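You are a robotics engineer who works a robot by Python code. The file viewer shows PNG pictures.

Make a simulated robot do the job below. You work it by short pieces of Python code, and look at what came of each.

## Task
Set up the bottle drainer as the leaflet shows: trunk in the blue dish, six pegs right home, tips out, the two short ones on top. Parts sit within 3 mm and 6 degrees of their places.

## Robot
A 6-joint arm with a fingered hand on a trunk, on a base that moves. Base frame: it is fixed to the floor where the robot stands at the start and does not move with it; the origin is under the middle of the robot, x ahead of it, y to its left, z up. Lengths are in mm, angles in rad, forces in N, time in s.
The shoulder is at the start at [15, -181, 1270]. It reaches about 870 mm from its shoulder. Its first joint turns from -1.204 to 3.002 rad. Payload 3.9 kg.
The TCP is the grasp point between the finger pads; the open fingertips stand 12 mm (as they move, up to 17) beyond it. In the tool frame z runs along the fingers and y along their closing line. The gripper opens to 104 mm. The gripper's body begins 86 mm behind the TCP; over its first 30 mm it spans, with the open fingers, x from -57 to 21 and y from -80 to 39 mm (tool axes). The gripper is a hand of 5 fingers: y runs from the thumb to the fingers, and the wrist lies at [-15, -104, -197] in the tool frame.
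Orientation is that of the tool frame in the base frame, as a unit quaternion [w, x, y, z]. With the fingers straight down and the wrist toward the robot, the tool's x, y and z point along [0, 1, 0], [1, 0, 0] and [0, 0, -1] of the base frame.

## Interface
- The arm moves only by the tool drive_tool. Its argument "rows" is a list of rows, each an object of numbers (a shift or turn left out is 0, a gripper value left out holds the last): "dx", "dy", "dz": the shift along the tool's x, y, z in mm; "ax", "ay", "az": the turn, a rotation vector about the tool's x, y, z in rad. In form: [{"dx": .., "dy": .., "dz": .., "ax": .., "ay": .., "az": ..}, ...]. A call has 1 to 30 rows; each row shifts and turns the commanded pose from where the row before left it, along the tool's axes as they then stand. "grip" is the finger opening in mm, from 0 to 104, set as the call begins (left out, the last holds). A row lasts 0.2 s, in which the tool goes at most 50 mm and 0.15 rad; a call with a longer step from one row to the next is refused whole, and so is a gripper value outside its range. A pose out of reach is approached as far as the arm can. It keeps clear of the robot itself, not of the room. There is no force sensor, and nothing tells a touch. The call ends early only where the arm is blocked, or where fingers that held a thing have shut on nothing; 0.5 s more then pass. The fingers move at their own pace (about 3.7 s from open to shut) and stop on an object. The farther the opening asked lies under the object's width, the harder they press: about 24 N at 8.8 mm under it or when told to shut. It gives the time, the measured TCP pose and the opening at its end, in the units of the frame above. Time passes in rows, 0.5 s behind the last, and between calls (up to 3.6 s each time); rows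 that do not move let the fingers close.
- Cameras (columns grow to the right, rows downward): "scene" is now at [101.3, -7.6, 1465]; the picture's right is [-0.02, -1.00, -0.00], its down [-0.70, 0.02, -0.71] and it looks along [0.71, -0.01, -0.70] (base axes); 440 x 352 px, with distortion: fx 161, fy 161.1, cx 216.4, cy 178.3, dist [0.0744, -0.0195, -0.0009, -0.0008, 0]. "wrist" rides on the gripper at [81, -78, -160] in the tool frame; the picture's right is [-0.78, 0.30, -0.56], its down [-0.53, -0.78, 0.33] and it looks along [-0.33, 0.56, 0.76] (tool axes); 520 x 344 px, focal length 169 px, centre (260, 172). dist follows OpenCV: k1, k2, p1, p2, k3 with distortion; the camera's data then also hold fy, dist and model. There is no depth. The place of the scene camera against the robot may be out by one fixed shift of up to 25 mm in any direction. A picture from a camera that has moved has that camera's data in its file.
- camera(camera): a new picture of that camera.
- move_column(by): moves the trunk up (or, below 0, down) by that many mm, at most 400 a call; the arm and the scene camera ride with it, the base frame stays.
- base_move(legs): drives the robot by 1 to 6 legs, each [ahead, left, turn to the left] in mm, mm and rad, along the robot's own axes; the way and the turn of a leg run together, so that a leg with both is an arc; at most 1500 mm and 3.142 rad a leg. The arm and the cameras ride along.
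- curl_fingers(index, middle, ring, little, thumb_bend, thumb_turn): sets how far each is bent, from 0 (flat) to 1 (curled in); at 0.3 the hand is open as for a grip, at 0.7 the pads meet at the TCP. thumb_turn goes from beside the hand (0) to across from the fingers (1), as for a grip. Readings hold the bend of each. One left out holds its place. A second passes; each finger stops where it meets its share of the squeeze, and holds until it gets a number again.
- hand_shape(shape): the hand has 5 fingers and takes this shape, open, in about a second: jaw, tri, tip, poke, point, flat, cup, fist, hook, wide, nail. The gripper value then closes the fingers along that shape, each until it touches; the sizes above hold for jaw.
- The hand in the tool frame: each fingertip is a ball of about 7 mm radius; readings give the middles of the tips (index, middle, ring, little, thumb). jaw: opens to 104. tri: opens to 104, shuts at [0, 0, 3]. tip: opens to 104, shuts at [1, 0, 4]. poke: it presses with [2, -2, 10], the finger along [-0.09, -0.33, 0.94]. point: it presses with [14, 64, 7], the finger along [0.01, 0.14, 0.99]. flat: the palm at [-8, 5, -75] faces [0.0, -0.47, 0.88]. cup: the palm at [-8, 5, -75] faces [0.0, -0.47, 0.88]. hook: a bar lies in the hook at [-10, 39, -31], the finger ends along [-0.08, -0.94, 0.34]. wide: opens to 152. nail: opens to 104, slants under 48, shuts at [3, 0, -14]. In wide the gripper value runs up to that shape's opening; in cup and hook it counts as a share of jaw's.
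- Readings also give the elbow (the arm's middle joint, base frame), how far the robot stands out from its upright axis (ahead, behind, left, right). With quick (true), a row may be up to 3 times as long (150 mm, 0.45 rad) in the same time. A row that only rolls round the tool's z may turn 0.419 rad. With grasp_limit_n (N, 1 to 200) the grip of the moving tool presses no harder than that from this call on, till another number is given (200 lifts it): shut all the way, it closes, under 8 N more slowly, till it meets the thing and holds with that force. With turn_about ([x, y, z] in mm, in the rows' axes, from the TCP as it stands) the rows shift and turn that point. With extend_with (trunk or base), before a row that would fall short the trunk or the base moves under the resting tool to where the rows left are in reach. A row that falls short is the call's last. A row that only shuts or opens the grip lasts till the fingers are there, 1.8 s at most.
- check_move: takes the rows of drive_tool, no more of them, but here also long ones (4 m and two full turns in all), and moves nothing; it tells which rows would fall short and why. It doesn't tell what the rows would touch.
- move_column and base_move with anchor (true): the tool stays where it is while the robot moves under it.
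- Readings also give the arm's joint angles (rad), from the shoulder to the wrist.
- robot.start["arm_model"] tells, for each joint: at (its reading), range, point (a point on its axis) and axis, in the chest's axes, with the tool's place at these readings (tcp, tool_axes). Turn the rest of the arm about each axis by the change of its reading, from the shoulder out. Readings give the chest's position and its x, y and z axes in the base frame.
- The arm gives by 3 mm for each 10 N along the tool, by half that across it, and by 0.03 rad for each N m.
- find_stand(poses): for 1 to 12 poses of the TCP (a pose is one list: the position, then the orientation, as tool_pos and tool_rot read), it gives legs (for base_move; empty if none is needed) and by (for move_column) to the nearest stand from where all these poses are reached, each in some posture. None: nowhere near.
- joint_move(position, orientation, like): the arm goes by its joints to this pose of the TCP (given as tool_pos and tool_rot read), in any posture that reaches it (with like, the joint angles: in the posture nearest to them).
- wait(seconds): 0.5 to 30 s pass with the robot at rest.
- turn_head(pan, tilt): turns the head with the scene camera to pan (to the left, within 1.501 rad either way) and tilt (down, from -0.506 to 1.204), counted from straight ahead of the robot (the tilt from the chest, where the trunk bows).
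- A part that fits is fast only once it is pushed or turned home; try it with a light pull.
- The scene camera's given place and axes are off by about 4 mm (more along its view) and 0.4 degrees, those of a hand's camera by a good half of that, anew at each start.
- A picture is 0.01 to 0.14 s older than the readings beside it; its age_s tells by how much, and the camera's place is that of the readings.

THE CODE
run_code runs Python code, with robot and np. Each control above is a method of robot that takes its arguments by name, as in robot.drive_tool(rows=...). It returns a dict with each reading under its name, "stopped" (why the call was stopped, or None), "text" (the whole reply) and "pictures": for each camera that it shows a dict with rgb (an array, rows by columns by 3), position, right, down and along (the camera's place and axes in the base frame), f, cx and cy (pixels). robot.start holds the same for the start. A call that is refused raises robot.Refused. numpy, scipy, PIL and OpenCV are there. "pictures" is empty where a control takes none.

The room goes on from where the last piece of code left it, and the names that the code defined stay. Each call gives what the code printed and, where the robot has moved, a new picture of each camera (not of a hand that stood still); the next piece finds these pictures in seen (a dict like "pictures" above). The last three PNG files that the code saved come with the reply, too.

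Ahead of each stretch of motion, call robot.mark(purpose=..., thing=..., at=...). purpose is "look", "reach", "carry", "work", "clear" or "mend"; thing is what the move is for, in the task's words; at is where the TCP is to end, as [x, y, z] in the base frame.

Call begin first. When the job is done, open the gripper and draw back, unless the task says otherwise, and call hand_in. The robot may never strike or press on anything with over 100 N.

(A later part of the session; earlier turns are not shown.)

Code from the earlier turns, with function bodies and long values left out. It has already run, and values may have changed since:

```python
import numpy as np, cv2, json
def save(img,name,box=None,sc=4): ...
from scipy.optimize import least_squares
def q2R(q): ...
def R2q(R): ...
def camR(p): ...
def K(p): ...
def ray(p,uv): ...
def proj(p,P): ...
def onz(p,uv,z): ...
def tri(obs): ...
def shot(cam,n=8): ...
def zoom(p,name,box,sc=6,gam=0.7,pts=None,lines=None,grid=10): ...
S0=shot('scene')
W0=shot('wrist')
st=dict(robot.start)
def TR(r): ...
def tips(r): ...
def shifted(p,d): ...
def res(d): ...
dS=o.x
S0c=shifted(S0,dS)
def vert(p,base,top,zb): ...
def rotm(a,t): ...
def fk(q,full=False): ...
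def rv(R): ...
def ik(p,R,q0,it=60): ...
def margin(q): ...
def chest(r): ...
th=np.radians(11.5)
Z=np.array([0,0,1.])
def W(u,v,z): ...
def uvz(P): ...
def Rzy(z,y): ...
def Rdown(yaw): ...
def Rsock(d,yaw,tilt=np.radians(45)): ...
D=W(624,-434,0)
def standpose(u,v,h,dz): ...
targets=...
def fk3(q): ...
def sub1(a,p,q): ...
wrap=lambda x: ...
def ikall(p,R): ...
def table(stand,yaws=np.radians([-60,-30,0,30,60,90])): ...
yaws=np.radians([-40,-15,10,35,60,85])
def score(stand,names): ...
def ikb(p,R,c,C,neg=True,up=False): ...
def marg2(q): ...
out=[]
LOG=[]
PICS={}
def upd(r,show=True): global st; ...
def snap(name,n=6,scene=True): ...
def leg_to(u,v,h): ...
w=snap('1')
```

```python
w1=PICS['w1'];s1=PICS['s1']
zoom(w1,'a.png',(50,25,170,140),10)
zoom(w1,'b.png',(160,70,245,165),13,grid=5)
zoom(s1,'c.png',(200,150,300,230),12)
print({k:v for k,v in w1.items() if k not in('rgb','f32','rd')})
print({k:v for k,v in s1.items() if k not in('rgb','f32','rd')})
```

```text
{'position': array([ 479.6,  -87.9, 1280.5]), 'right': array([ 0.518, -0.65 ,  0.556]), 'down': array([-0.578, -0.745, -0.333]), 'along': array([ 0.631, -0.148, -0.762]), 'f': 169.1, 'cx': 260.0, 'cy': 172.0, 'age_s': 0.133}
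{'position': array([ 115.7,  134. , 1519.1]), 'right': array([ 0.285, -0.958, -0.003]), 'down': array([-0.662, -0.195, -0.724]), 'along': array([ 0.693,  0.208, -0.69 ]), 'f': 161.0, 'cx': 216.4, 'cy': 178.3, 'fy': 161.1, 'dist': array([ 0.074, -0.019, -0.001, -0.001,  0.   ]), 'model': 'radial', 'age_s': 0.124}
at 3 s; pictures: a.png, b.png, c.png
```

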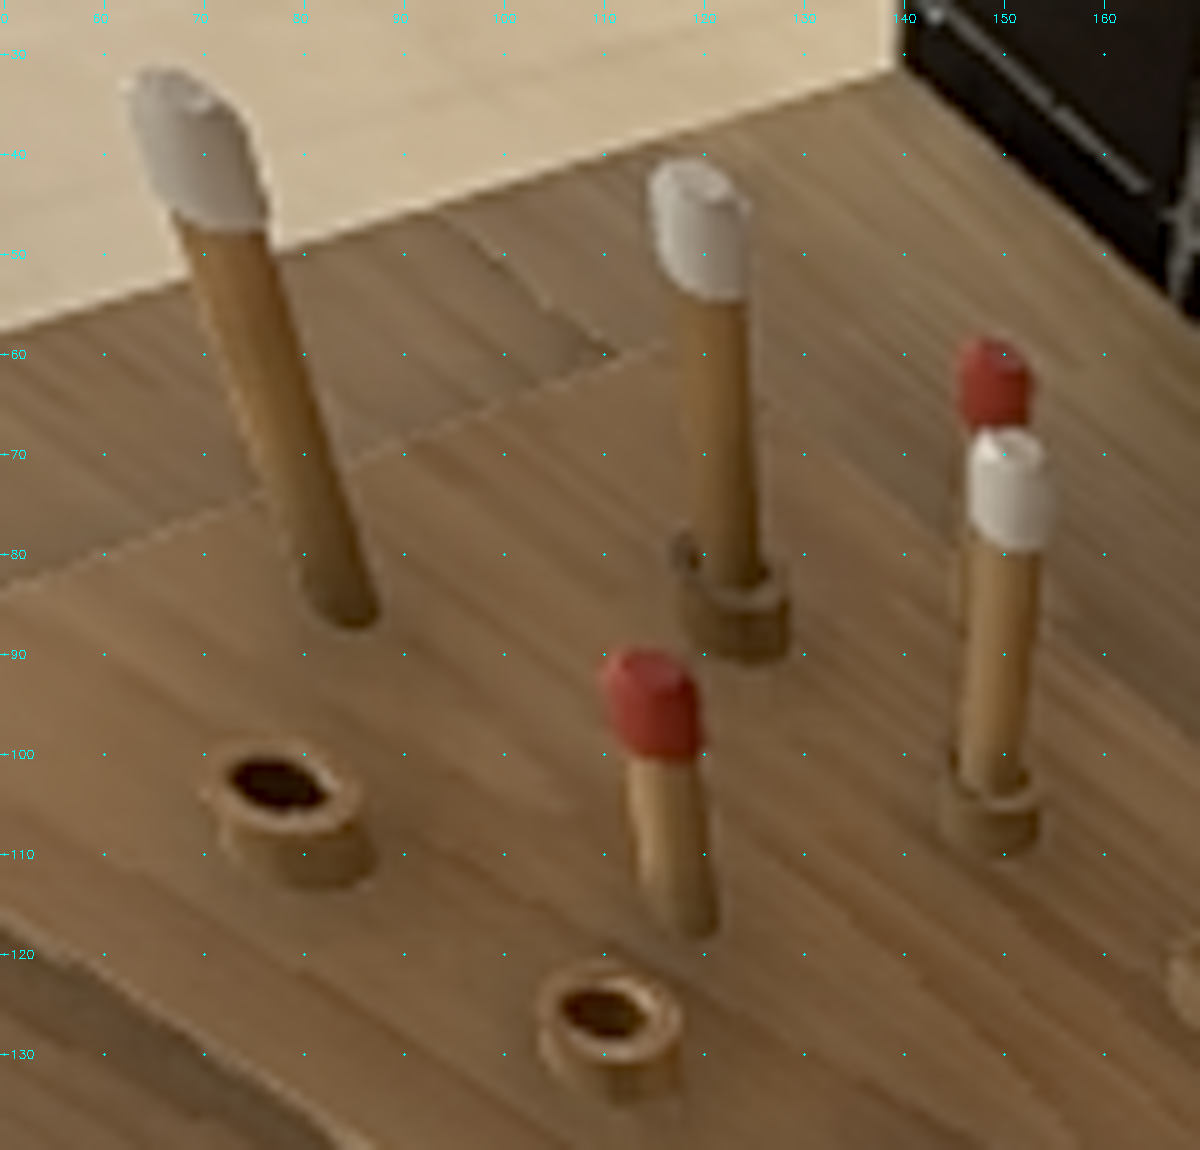

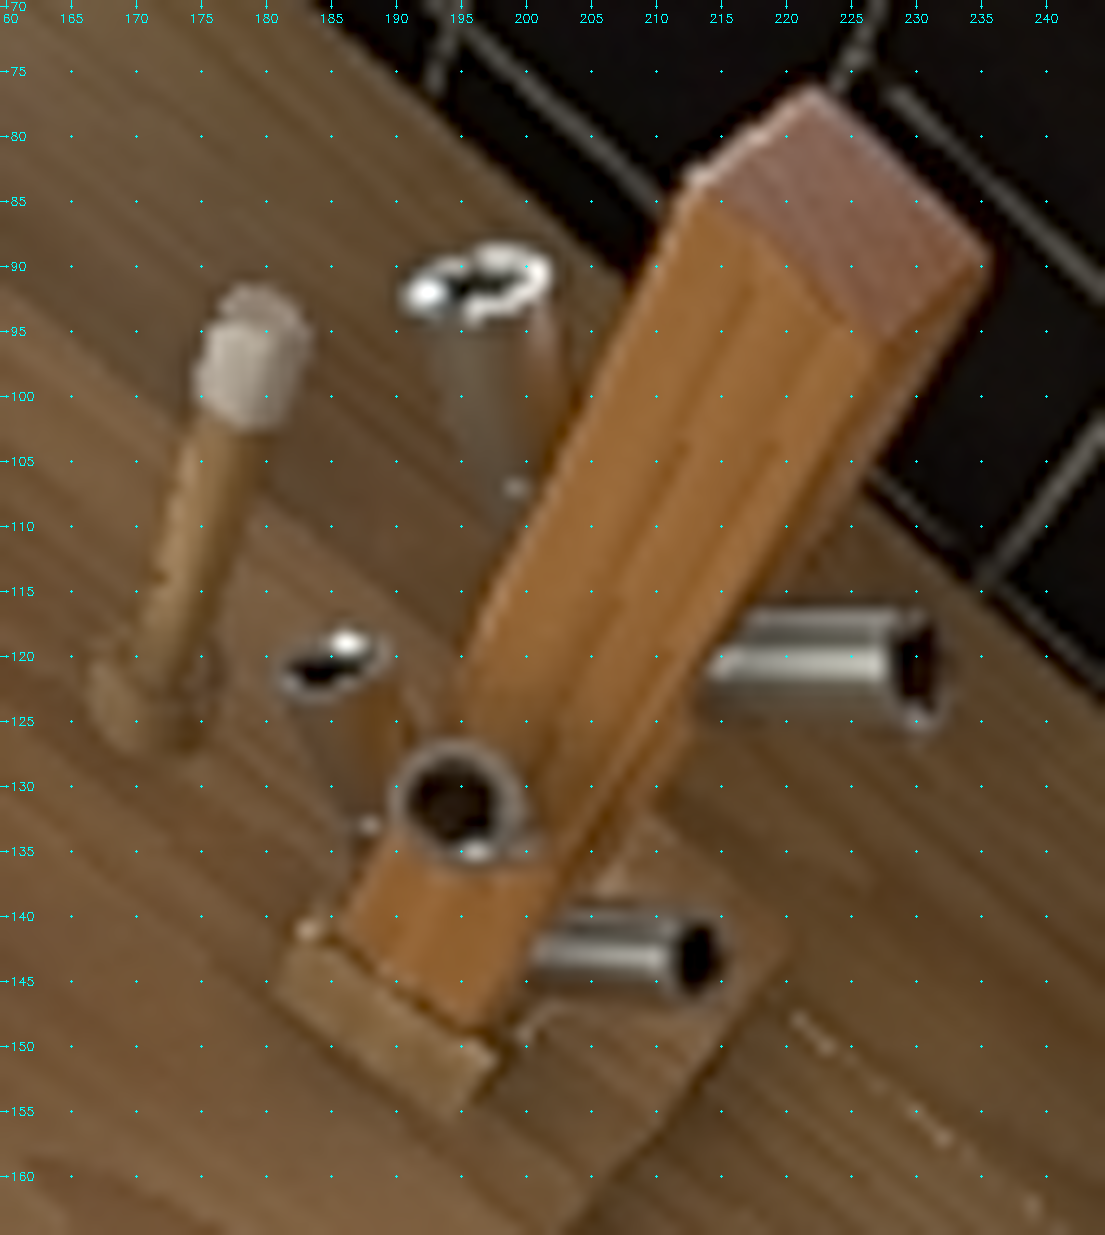

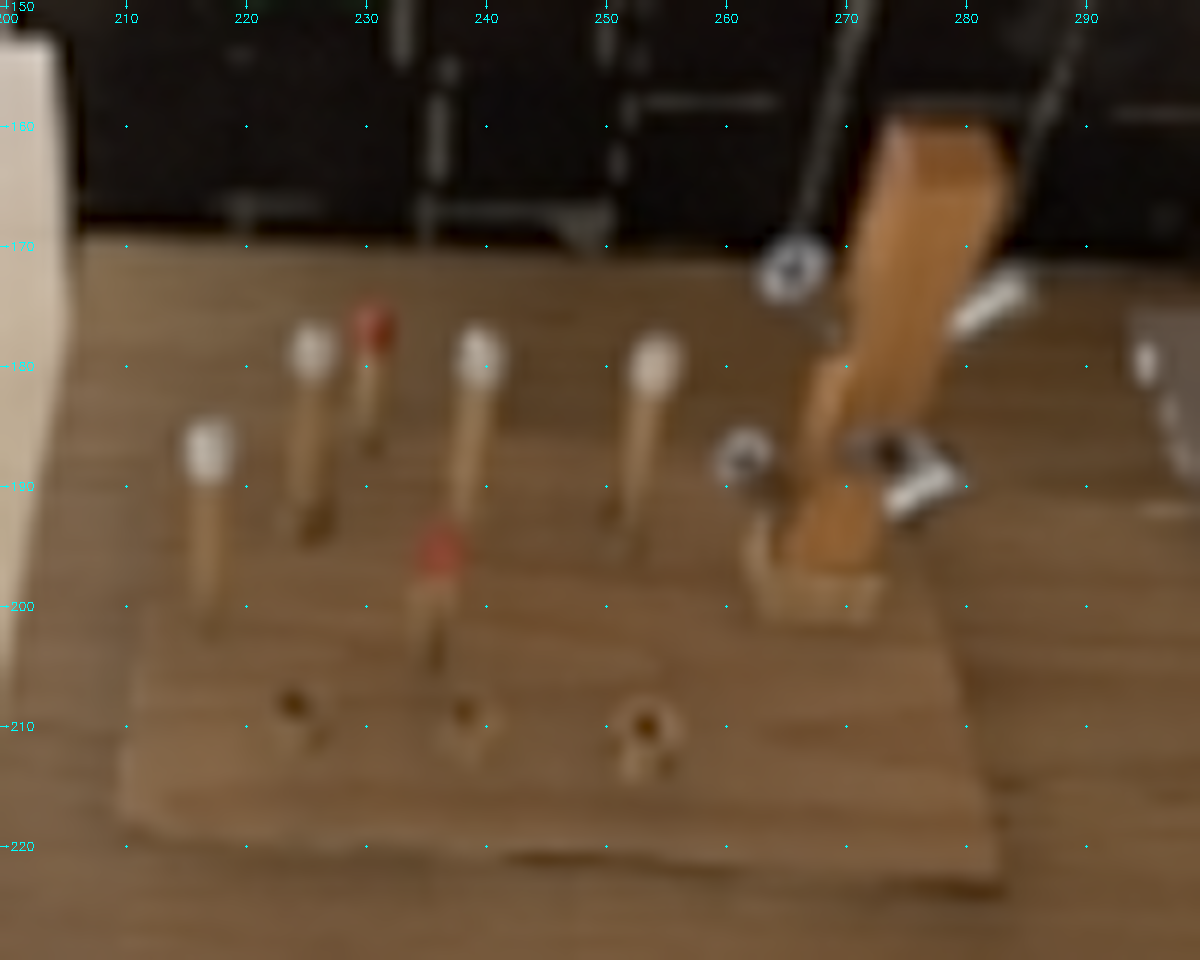

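```python
OBS={
'bFR':{'s0':(224.7,199.5),'w0':(88,91.5),'w1':(175.5,196.3),'s1':(283,222.7)},
'bFL':{'s0':(151.5,213.5),'w1':(19,96),'s1':(209,217.7)},
'bBR':{'w0':(138,37.5),'w1':(220,141.5)},
'leafBL':{'s0':(239,173.3),'w0':(181,82),'w1':(244.7,180.3)},
'leafTL':{'s0':(235.3,120),'w1':(311,114.3)},
'hole':{'s0':(269,180),'w0':(208,123.3)},
'holdFRt':{'w0':(99.7,35),'w1':(197.7,151)},
'holdFLt':{'w0':(72.5,21),'w1':(182.7,141)},
'lowR':{'s0':(215.3,168.3),'w0':(112,15.3),'w1':(212.9,143)},
'lowL':{'s0':(199.7,171),'w1':(184.7,120.7),'s1':(261.5,187.6)},
'topL':{'s0':(197.5,153.7),'w1':(196.2,91.3),'s1':(265.5,172)},
'topR':{'s0':(215.6,151.6),'w1':(229.9,121),'s1':(284.5,173.2)},
'midN':{'s0':(208.5,167.2),'w1':(194.5,131.3),'s1':(273.4,187.2)},
'e1':{'s0':(165.7,199.3),'w1':(77.5,103),'s1':(224,208.1)},
'e2':{'s0':(180.5,196.7),'w1':(110.2,126),'s1':(238.2,208.9)},
'e3':{'s0':(195.8,194),'w0':(4,21),'w1':(140,145.8),'s1':(253.3,209.9)},
'L1':{'s0':(151.1,179.2),'w1':(69.3,39.5),'s1':(216.8,187.1)},
'L2':{'s0':(160.6,168.8),'w1':(119.6,47.5),'s1':(225.6,178.8)},
'L3':{'s0':(176,166.5),'w1':(150.6,73.5),'s1':(239.5,179.4)},
'L4':{'s0':(190.4,164.6),'w1':(178.9,97),'s1':(254.1,180.1)},
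'S1':{'s0':(168,166.8),'w1':(149.1,63.7),'s1':(230.6,176.7)},
'S2':{'s0':(174.7,183.4),'w1':(114.8,95.1),'s1':(236.3,195.2)},
'Ttop':{'s0':(205.7,141.5),'w1':(224,86.2),'s1':(278.3,162.3)},
'tabBL':{'s0':(143,165.3),'w1':(139.5,31.6),'s1':(205.5,169)},
}
STAND={'s0':0,'w0':0,'s1':1,'w1':1}
def corr(name,x,p=None):
    p=PICS[name] if p is None else p; q=dict(p); R=camR(p); pos=np.array(p['position'],float); rd=p['rd']
    if name[0]=='w':
        pos=pos+R@x[0:3]; R=R@cv2.Rodrigues(x[3:6]*1e-3)[0]
    else:
        pos=pos+rotm(Z,rd['robot x, y, heading'][2])@x[6:9]; R=R@cv2.Rodrigues(x[9:12]*1e-3)[0]
    k=STAND.get(name)
    if k is not None and len(x)>12+3*k:
        e=x[12+3*k:15+3*k]; b=np.r_[rd['robot x, y, heading'][:2],0]; Rz=rotm(Z,e[2]*1e-3)
        pos=b+Rz@(pos-b)+[e[0],e[1],0]; R=Rz@R
    q['position']=pos;q['right'],q['down'],q['along']=R.T; return q
TIPOBS=[('s0',0,(328.3,170.6),1.0),('s0',4,(351.5,196.9),1.0),('w0',0,(265.5,162.8),1.0),('w0',1,(274.7,169.8),1.0),('w0',2,(285.5,175),1.0),('w0',4,(235.5,259.5),1.5)]
def BA(sb=(1.5,2.0)):
    names=list(OBS);ns=max(STAND.values())+1;nc=12+3*ns
    x0=np.zeros(nc);x0[6:9]=dS
    P0=np.array([tri([(corr(n,x0),uv) for n,uv in OBS[k].items()])[0] for k in names])
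    sig=np.r_[2,2,3,4,4,4,14,14,14,7,7,7,[sb[0],sb[0],sb[1]]*ns]
    def f(x,rep=False):
        r=[];P=x[nc:].reshape(-1,3)
        for n in STAND:
            c=corr(n,x[:nc]);idx=[i for i,k in enumerate(names) if n in OBS[k]]
            if idx:
                e=proj(c,P[idx])-np.array([OBS[names[i]][n] for i in idx]); r+=list(e.ravel()/0.3)
                if rep: print(n,'rms',round(float(np.sqrt((e**2).mean())),2),[(names[i],ee.round(1).tolist()) for i,ee in zip(idx,e) if np.abs(ee).max()>0.7])
        for n,i,uv,s in TIPOBS: r+=list((proj(corr(n,x[:12]),tips(PICS[n]['rd'])[i])[0]-uv)/s)
        return np.r_[r,x[:nc]/sig]
    o=least_squares(f,np.r_[x0,P0.ravel()],loss='soft_l1',f_scale=1.5);f(o.x,True)
    return o.x[:nc],dict(zip(names,o.x[nc:].reshape(-1,3)))
XC,PW=BA();print(XC)
for k,P in PW.items(): print(k,uvz(P).round(1))
c=corr('w1',XC)
for uv in [(212.3,83),(222,76),(236,89),(227.3,96.5)]: print(uvz(onz(c,uv,PW['Ttop'][2])))
```

```text
s0 rms 0.22 [('leafBL', [0.8, -0.3])]
w0 rms 0.14 []
s1 rms 0.25 []
w1 rms 0.17 []
[ 0.379  1.523  0.526  0.704  1.322  0.415 -9.231  3.2   -6.679 -6.881
  2.805  2.28   0.327 -0.38  -0.526 -0.327  0.379  0.446]
bFR [ 588.2 -178.9  781.2]
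bFL [581.8 187.4 789.8]
bBR [ 829.8 -175.3  782.8]
leafBL [ 766.  -322.9  779.4]
leafTL [ 978.3 -340.8 1014. ]
hole [ 627.5 -436.5  828.8]
holdFRt [ 717.6 -144.1  823.8]
holdFLt [714.7 -96.1 821.6]
lowR [ 738.4 -163.3  874.2]
lowL [731.8 -75.2 880.5]
topL [734.2 -74.4 988.9]
topR [ 738.3 -164.8  984.5]
midN [ 692.3 -118.6  929.4]
e1 [632.8 115.  811.6]
e2 [634.2  41.2 809.2]
e3 [634.8 -34.8 810.4]
L1 [687.9 159.  911.6]
L2 [753.1 116.8 912.3]
L3 [753.5  41.8 912.4]
L4 [754.8 -33.4 911.6]
S1 [807.9  88.3 873.8]
S2 [671.4  57.2 875.3]
Ttop [ 733.9 -118.3 1050.1]
tabBL [982.8 262.9 769.3]
[ 717.638 -101.677 1050.134]
[ 752.008 -101.972 1050.134]
[ 753.031 -136.438 1050.134]
[ 718.515 -135.772 1050.134]
at 3 s; pictures: none, as the robot has not moved
```

```python
def mkrows(p0,R0,poses):
    rows=[]
    for p,R in poses:
        d=R0.T@(p-p0);a=rv(R0.T@R)
        rows.append(dict(dx=float(d[0]),dy=float(d[1]),dz=float(d[2]),ax=float(a[0]),ay=float(a[1]),az=float(a[2])));p0,R0=p,R
    return rows
def path(p0,R0,wps,step=35,astep=0.11,ease=True,sm=0):
    P=[np.array(p0,float)];Rs=[R0];S=[0]
    for p,R in wps:
        pa,Ra=P[-1],Rs[-1];a=rv(Ra.T@R);L=max(np.linalg.norm(p-pa)/step,np.linalg.norm(a)/astep,1e-6);n=max(2,int(L*20))
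        s0=S[-1]
        for i in range(1,n+1):
            P.append(pa+(p-pa)*i/n);Rs.append(Ra@cv2.Rodrigues(a*i/n)[0]);S.append(s0+L*i/n)
    P=np.array(P);S=np.array(S)
    if sm:
        Q=P.copy()
        for i in range(len(P)):
            k=min(int(sm*20),i,len(P)-1-i);Q[i]=P[i-k:i+k+1].mean(0)
        P=Q
    n=int(np.ceil(S[-1]))
    if ease and n>=2:
        n+=1;wt=np.ones(n);wt[0]=wt[-1]=0.5
    else: n=max(n,1);wt=np.ones(n)
    ss=np.cumsum(wt)/wt.sum()*S[-1];out=[]
    for s_ in ss:
        i=int(np.clip(np.searchsorted(S,s_),1,len(S)-1));f=(s_-S[i-1])/(S[i]-S[i-1])
        out.append((P[i-1]+(P[i]-P[i-1])*f,Rs[i-1]@cv2.Rodrigues(rv(Rs[i-1].T@Rs[i])*f)[0]))
    return out
def go(wps,step=35,astep=0.11,sm=0,check=False,ease=True,frm=None,**kw):
    p0,R0=TR(st) if frm is None else frm
    ps=path(p0,R0,wps,step,astep,ease,sm);rows=mkrows(p0,R0,ps)
    if check:
        print(len(rows),robot.check_move(rows=rows)['text']);return
    r=upd(robot.drive_tool(rows=rows,**kw));p,R=TR(st)
    print('  rows',len(rows),'err uvz',uvz(p-wps[-1][0]).round(1),'rot',uvz(rv(R@wps[-1][1].T)).round(3));return r
upd(robot.hand_shape(shape='tri'));print(st['fingertips'],st['bend'])
RT=Rdown(np.radians(0.8))
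go([(W(735,-116.5,1090),RT)],check=True)
go([(W(735,-116.5,1090),RT)],grip=64);print(st['fingertips'],st['bend'])
w=snap('2')
zoom(w,'a.png',(60,60,340,320),5,grid=10)
```

```text
t 4.1 stop None tcp uvz [ 538.281 -254.934 1120.3  ] gap 102.2 q [0.154, 1.222, 0.0, 2.122, 1.021, -1.321, 0.532] base [24.1, 110.4, 0.305]
[[7.3, 57.8, 2.4], [-9.1, 59.0, 4.2], [-25.2, -6.8, -51.7], [-36.3, -8.7, -54.6], [0.4, -59.3, 1.9]] [0.31, 0.3, 0.93, 0.92, 0.3, 0.97]
8 every row is in reach
fingertips at the last pose, as now bent (base frame): [[798.0, 54.0, 1088.0], [802.0, 38.0, 1087.0], [741.0, 8.0, 1143.0], [742.0, -3.0, 1146.0], [685.0, 22.0, 1089.0]]
t 6.8 stop None tcp uvz [ 734.075 -115.673 1089.3  ] gap 63.8 q [0.911, 0.115, 0.0, 1.253, 0.054, -1.513, 0.044] base [24.1, 110.4, 0.305]
  rows 8 err uvz [-0.9  0.8 -0.7] rot [ 0.003 -0.003 -0.002]
[[8.2, 38.6, 4.3], [-9.0, 39.1, 5.0], [-24.8, -6.8, -54.9], [-36.9, -8.1, -62.3], [-0.2, -40.1, 2.3]] [0.45, 0.45, 0.95, 0.96, 0.46, 0.99]
at 7 s; pictures: scene, wrist, a.png
```

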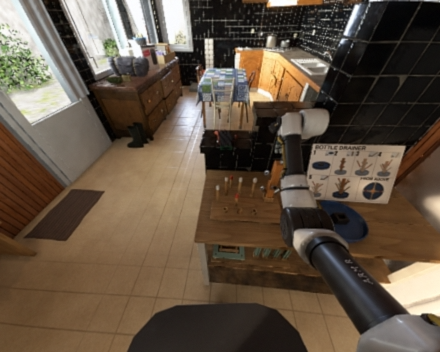

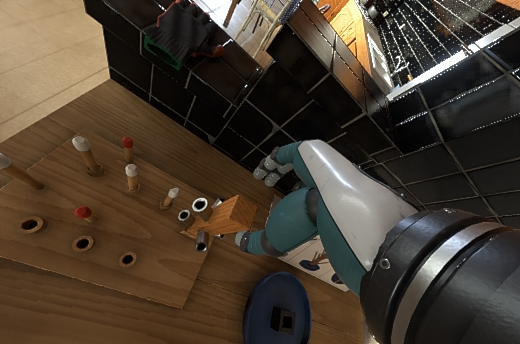

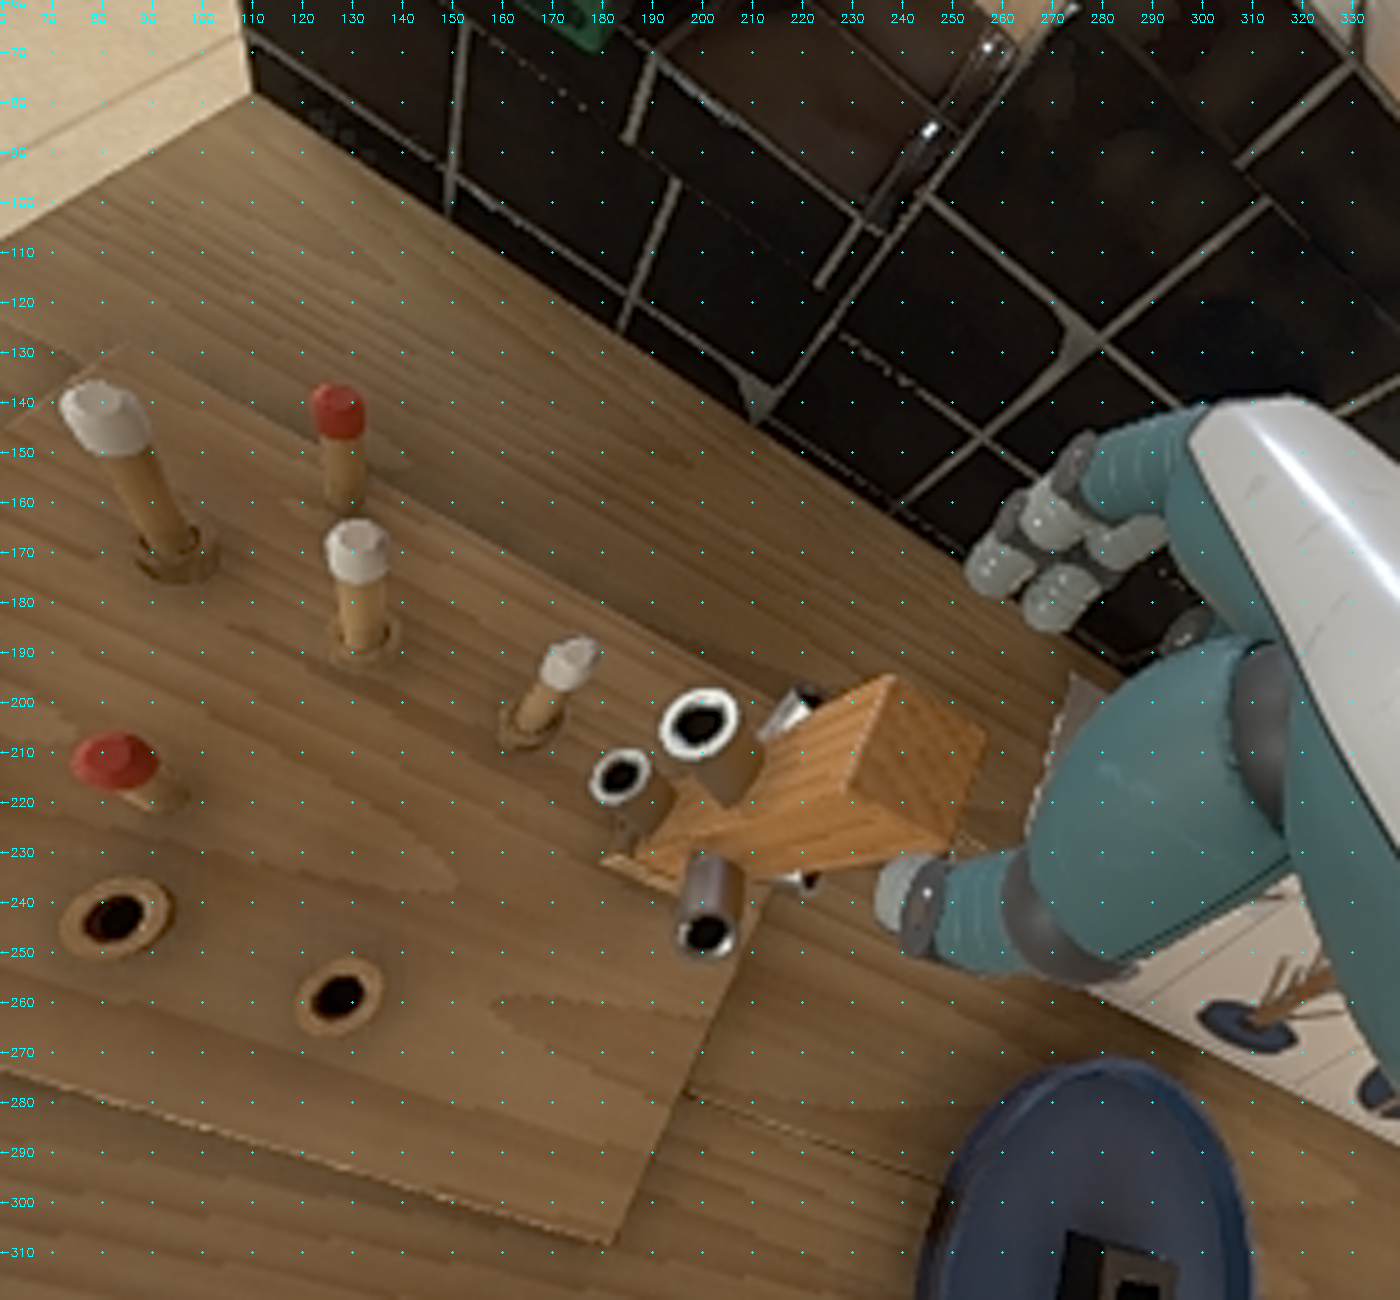

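```python
w2=PICS['w2']
zoom(w2,'a.png',(170,185,265,260),13,grid=5)
zoom(w2,'b.png',(260,296,306,342),24,gam=0.45,grid=5)
zoom(w2,'c.png',(0,120,190,280),7,grid=10)
```

```text
at 7 s; pictures: a.png, b.png, c.png
```

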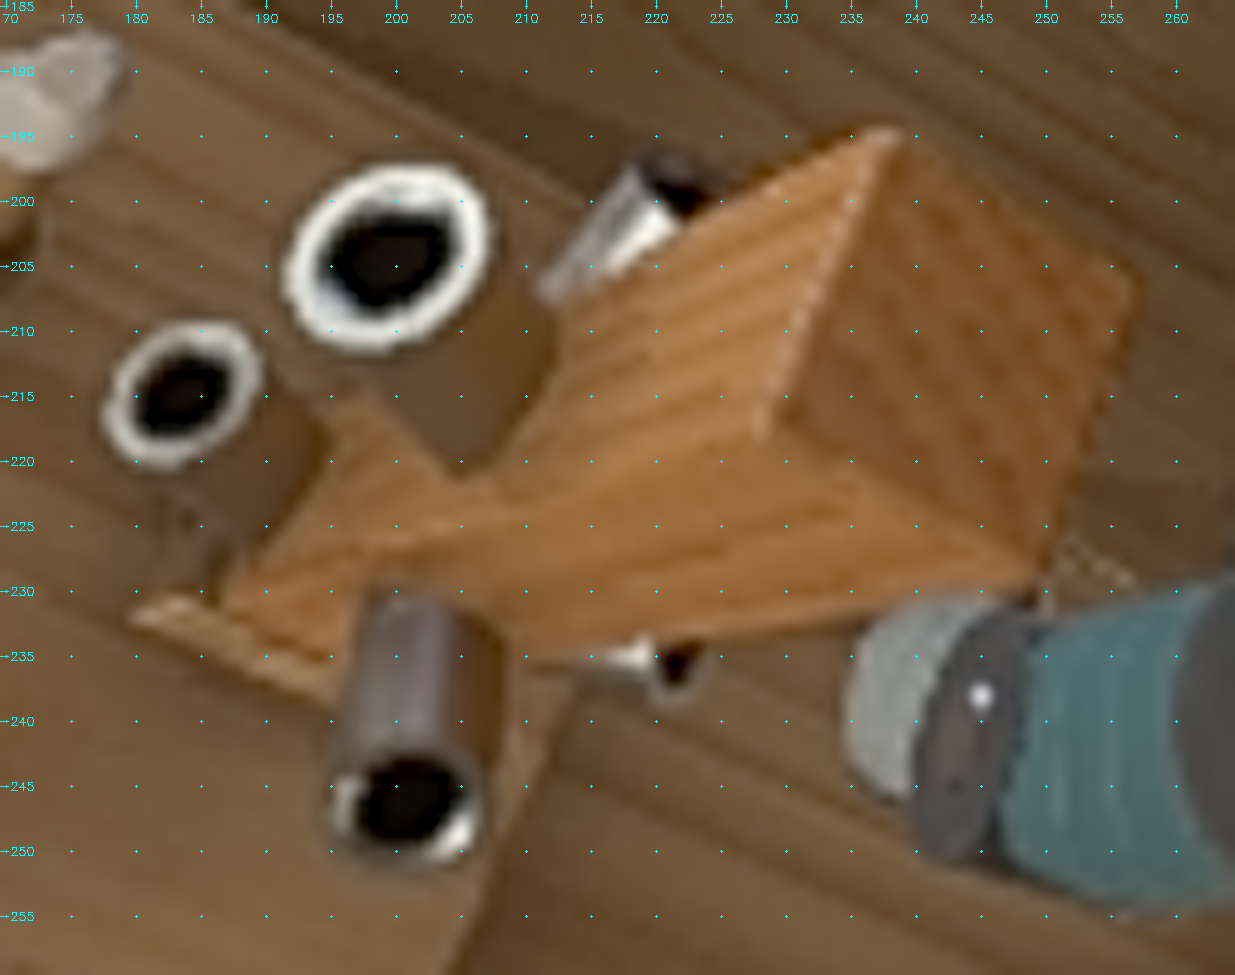

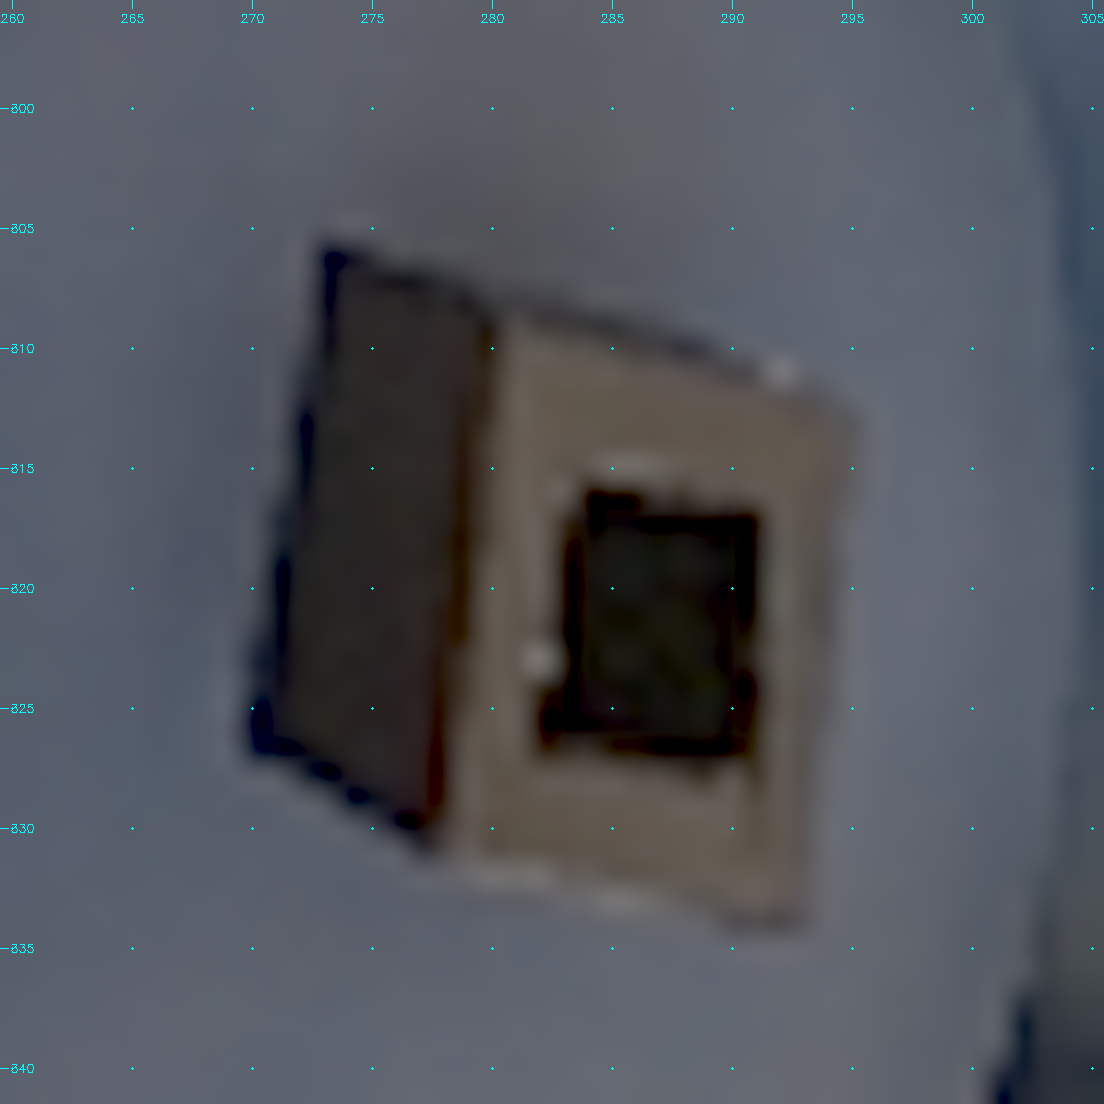

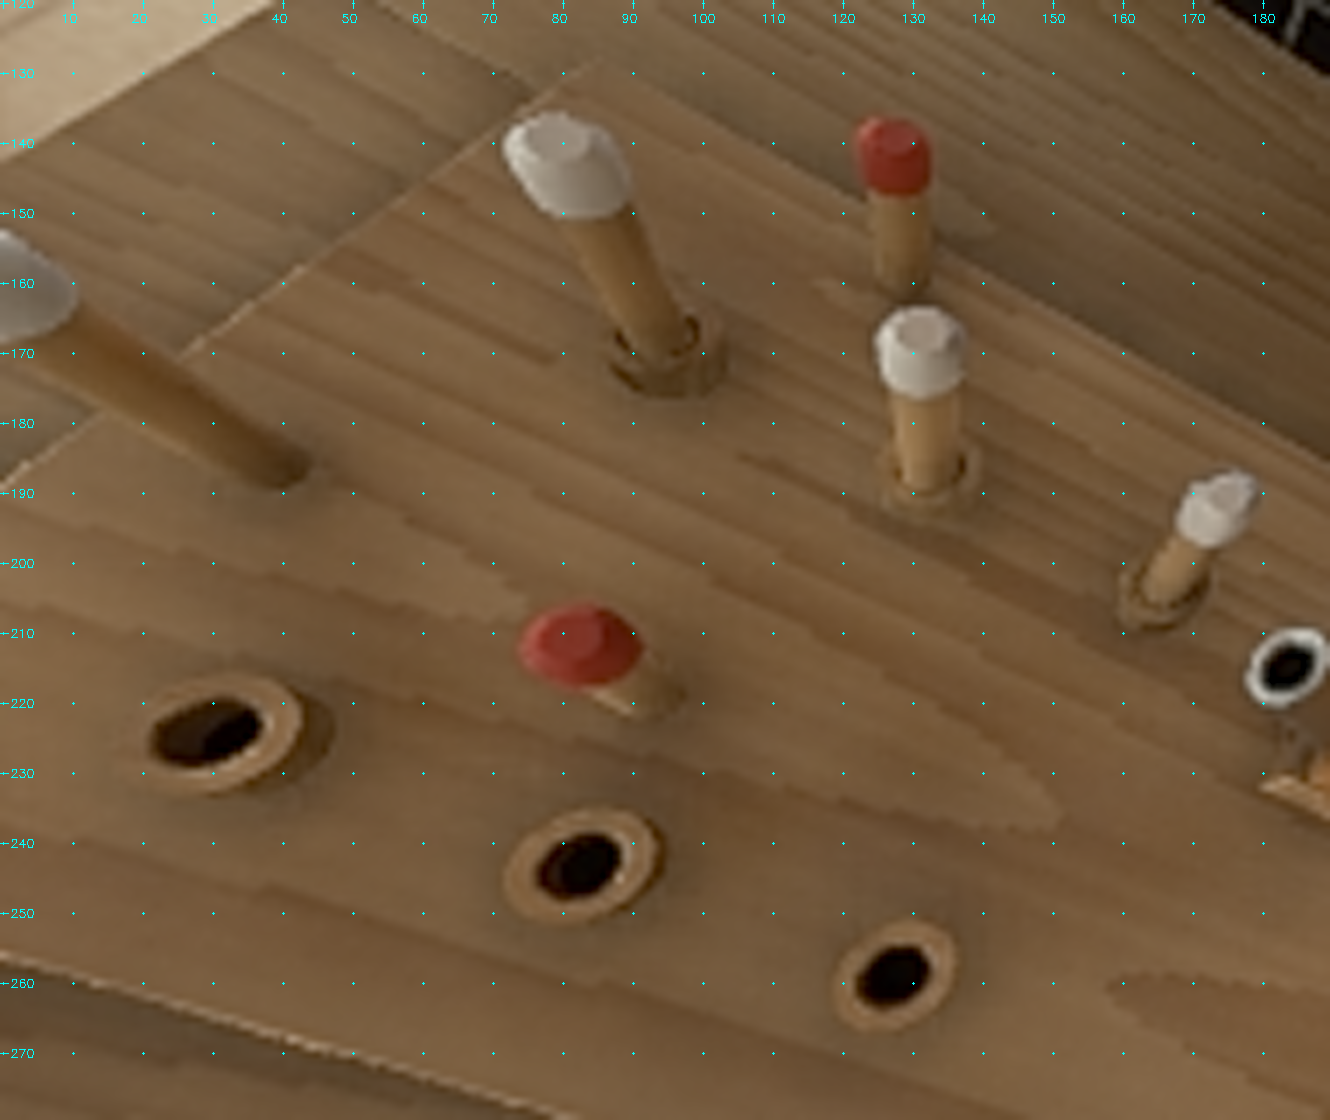

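```python
def addobs(n,d):
    for k,uv in d.items(): OBS.setdefault(k,{})[n]=uv
STAND['w2']=1
addobs('w2',{'bFR':(182,308.3),'hole':(286.9,321.4),'holdFLt':(179.3,232),'lowL':(183.5,214.7),'topL':(199.3,204.3),'midN':(200.7,246.3),'lowR':(221.6,235),'e1':(29.2,224.4),'e2':(82.4,243.1),'e3':(127.3,258.9),'L2':(80.6,143.2),'L3':(131.1,169.9),'L4':(173.3,192.2),'S1':(127.3,141.9),'S2':(82.5,211.7),'Ttop':(243.1,212),'tabBL':(109.7,78)})
addobs('w2',{'tFL':(228.2,218),'tBL':(237.5,194.3),'tBR':(257,206.5),'tFR':(249.5,229.3),'boBL':(280.3,308.5),'boBR':(295.4,312.3),'boFR':(293.3,334.5),'boFL':(278.2,331.2),'boFLb':(269.5,327)})
addobs('w1',{'tFL':(212.3,83),'tBL':(222,76),'tBR':(236,89),'tFR':(227.3,96.5)})
addobs('w0',{'boBL':(201.8,113.9),'boBR':(218.3,121.9),'boFR':(215.3,133),'boFL':(197.3,125.5),'boFLb':(194.2,132)})
XC,PW=BA();print(XC)
for k,P in PW.items(): print(k,uvz(P).round(1))
c=corr('w2',XC)
for uv in [(283.3,315.6),(291.3,316.8),(291,327.6),(282.2,326.4)]: print(uvz(onz(c,uv,PW['hole'][2])))
c=corr('w0',XC)
for uv in [(203.9,117.8),(214.4,122.7),(212.9,129.2),(202.3,123.9)]: print(uvz(onz(c,uv,PW['hole'][2])))
```

```text
s0 rms 0.25 [('leafBL', [0.8, -0.3])]
w0 rms 0.2 []
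s1 rms 0.26 []
w1 rms 0.26 [('bFR', [0.4, 0.9])]
w2 rms 0.39 [('holdFLt', [2.6, -0.1])]
[ 0.772  1.796  0.039  2.102 -1.255  2.088 -4.814  0.902 -7.077 -8.442
  3.856  4.921  0.537  0.44   0.66  -0.537 -0.44  -0.757]
bFR [ 583.4 -180.4  791.6]
bFL [579.4 182.8 797.6]
bBR [ 822.6 -175.5  791. ]
leafBL [ 760.1 -321.   787. ]
leafTL [ 974.4 -341.1 1015.4]
hole [ 624.  -433.5  834.8]
holdFRt [ 712.4 -144.9  831.1]
holdFLt [709.1 -97.  828.6]
lowR [ 729.2 -165.2  883.3]
lowL [730.8 -75.8 882.1]
topL [730.4 -76.2 992.6]
topR [ 733.4 -165.8  989.1]
midN [ 687.  -120.5  936.3]
e1 [629.9 111.5 818.6]
e2 [630.6  37.8 816.9]
e3 [631.2 -36.7 817.8]
L1 [684.3 154.3 917.7]
L2 [749.  112.8 917.9]
L3 [749.3  38.3 917.9]
L4 [749.9 -36.  917.4]
S1 [803.8  85.1 879.3]
S2 [670.1  55.6 878.7]
Ttop [ 729.8 -120.2 1053.7]
tabBL [971.4 254.6 780.3]
tFL [ 713.5 -104.6 1054.6]
tBL [ 747.2 -103.8 1053.5]
tBR [ 747.2 -137.3 1053.2]
tFR [ 714.3 -137.4 1053.5]
boBL [ 644.5 -408.5  832. ]
boBR [ 647.8 -458.6  833.5]
boFR [ 603.9 -460.4  836. ]
boFL [ 600.8 -410.9  834.8]
boFLb [ 599.6 -410.6  801.9]
[ 632.636 -418.531  834.787]
[ 635.981 -445.785  834.787]
[ 615.19  -450.497  834.787]
[ 611.932 -421.212  834.787]
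[ 634.454 -418.221  834.787]
[ 636.569 -448.794  834.787]
[ 612.931 -451.008  834.787]
[ 612.619 -420.391  834.787]
at 7 s; pictures: none, as the robot has not moved
```

```python
_shot=shot
def shot(cam,n=8):
    p=_shot(cam,n)
    if cam=='wrist': p['cx']=259.5;p['cy']=171.5
    return p
for n,p in PICS.items():
    if n[0]=='w': p['cx']=259.5;p['cy']=171.5
del OBS['holdFLt']['w2']
XC,PW=BA();print(XC)
for k in ['Ttop','hole','L4','topL','lowL','e1','e2','e3','bFR']: print(k,uvz(PW[k]).round(1))
def circ(c,a,r,n=32):
    a=a/np.linalg.norm(a);e1=np.cross(a,[0.3,0.5,0.8]);e1/=np.linalg.norm(e1);e2=np.cross(a,e1);t=np.linspace(0,2*np.pi,n+1)
    return c+r*(np.outer(np.cos(t),e1)+np.outer(np.sin(t),e2))
c=corr('w2',XC[:12]);tp=tips(c['rd'])[[0,1,4]]
zoom(c,'a.png',(225,145,300,260),10,lines=[circ(t,t-c['position'],7) for t in tp],grid=5)
c=corr('w1',XC[:12]);tp=tips(c['rd'])[[0,1,2,4]]
zoom(c,'b.png',(220,145,300,275),9,lines=[circ(t,t-c['position'],7) for t in tp],grid=5)
```

```text
s0 rms 0.26 [('leafBL', [0.9, -0.3])]
w0 rms 0.19 []
s1 rms 0.25 []
w1 rms 0.25 [('bFR', [0.4, 0.9])]
w2 rms 0.16 []
[ 0.266  1.271  0.247  2.669 -1.872  1.542 -6.03   1.568 -6.525 -8.477
  4.391  3.668  0.774  0.345  0.194 -0.774 -0.345 -0.33 ]
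Ttop [ 729.9 -120.  1053.4]
hole [ 624.1 -434.6  834.1]
L4 [749.8 -36.  916.9]
topL [730.4 -76.1 992.2]
lowL [730.6 -75.9 881.6]
e1 [629.5 111.7 818.1]
e2 [630.3  37.8 816.3]
e3 [631.  -36.9 817.3]
bFR [ 583.3 -180.9  791. ]
at 7 s; pictures: a.png, b.png
```

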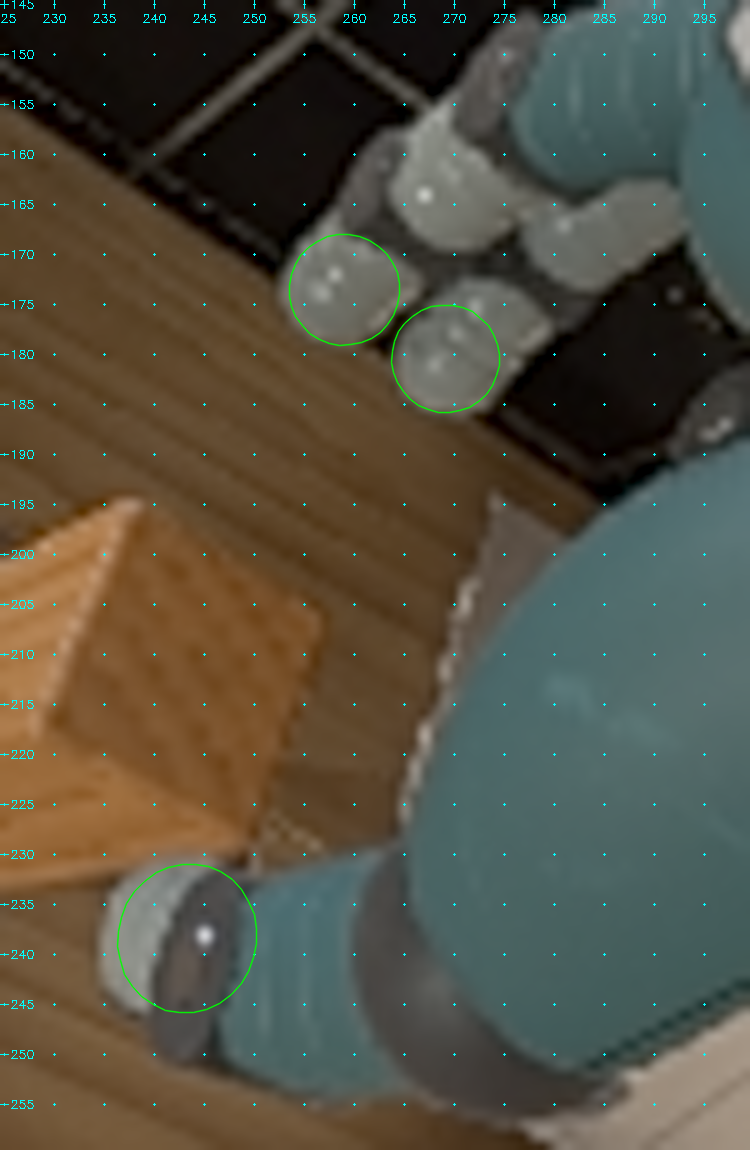

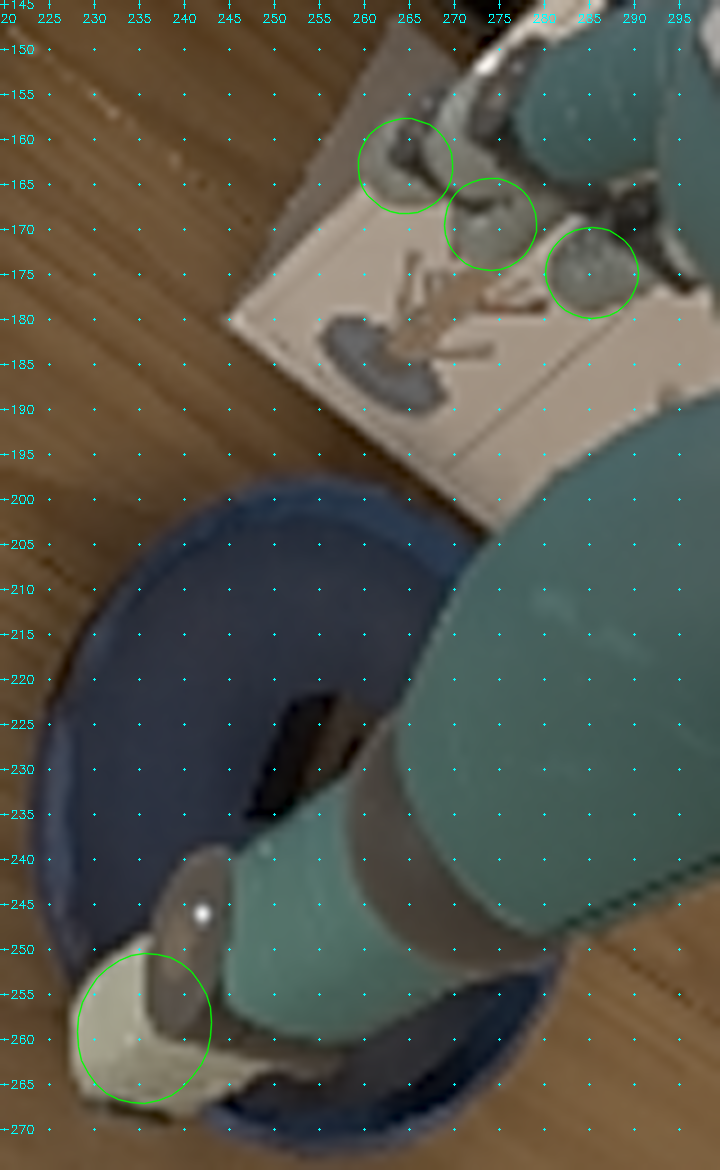

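```python
go([(W(731,-120.5,1029),RT)],step=25,grip=52)
w3=snap('3',scene=False);print(st['fingertips'])
upd(robot.drive_tool(rows=[{}],grip=0));print(st['fingertips'],st['bend'])
w4=snap('4')
zoom(w3,'a.png',(165,150,300,270),9,grid=5)
zoom(w4,'b.png',(165,150,300,270),9,grid=5)
```

```text
t 8.4 stop None tcp uvz [ 730.311 -121.132 1029.9  ] gap 51.0 q [0.815, 0.122, 0.0, 1.225, 0.063, -1.391, 0.033] base [24.1, 110.4, 0.305]
  rows 4 err uvz [-0.7 -0.6  0.9] rot [-0.006  0.001  0.006]
[[8.6, 33.0, 4.0], [-8.2, 33.0, 3.7], [-24.8, -6.8, -54.9], [-36.9, -8.1, -62.3], [-0.6, -33.9, 1.8]]
t 10.2 stop None tcp uvz [ 730.469 -120.858 1029.9  ] gap 28.7 q [0.815, 0.122, 0.0, 1.225, 0.065, -1.391, 0.033] base [24.1, 110.4, 0.305]
[[7.7, 22.3, 3.7], [-10.1, 22.3, 4.1], [-25.1, -7.0, -62.0], [-36.3, -8.3, -67.3], [0.2, -23.1, 2.4]] [0.58, 0.59, 0.99, 1.0, 0.58, 1.0]
at 10 s; pictures: scene, wrist, a.png, b.png
```

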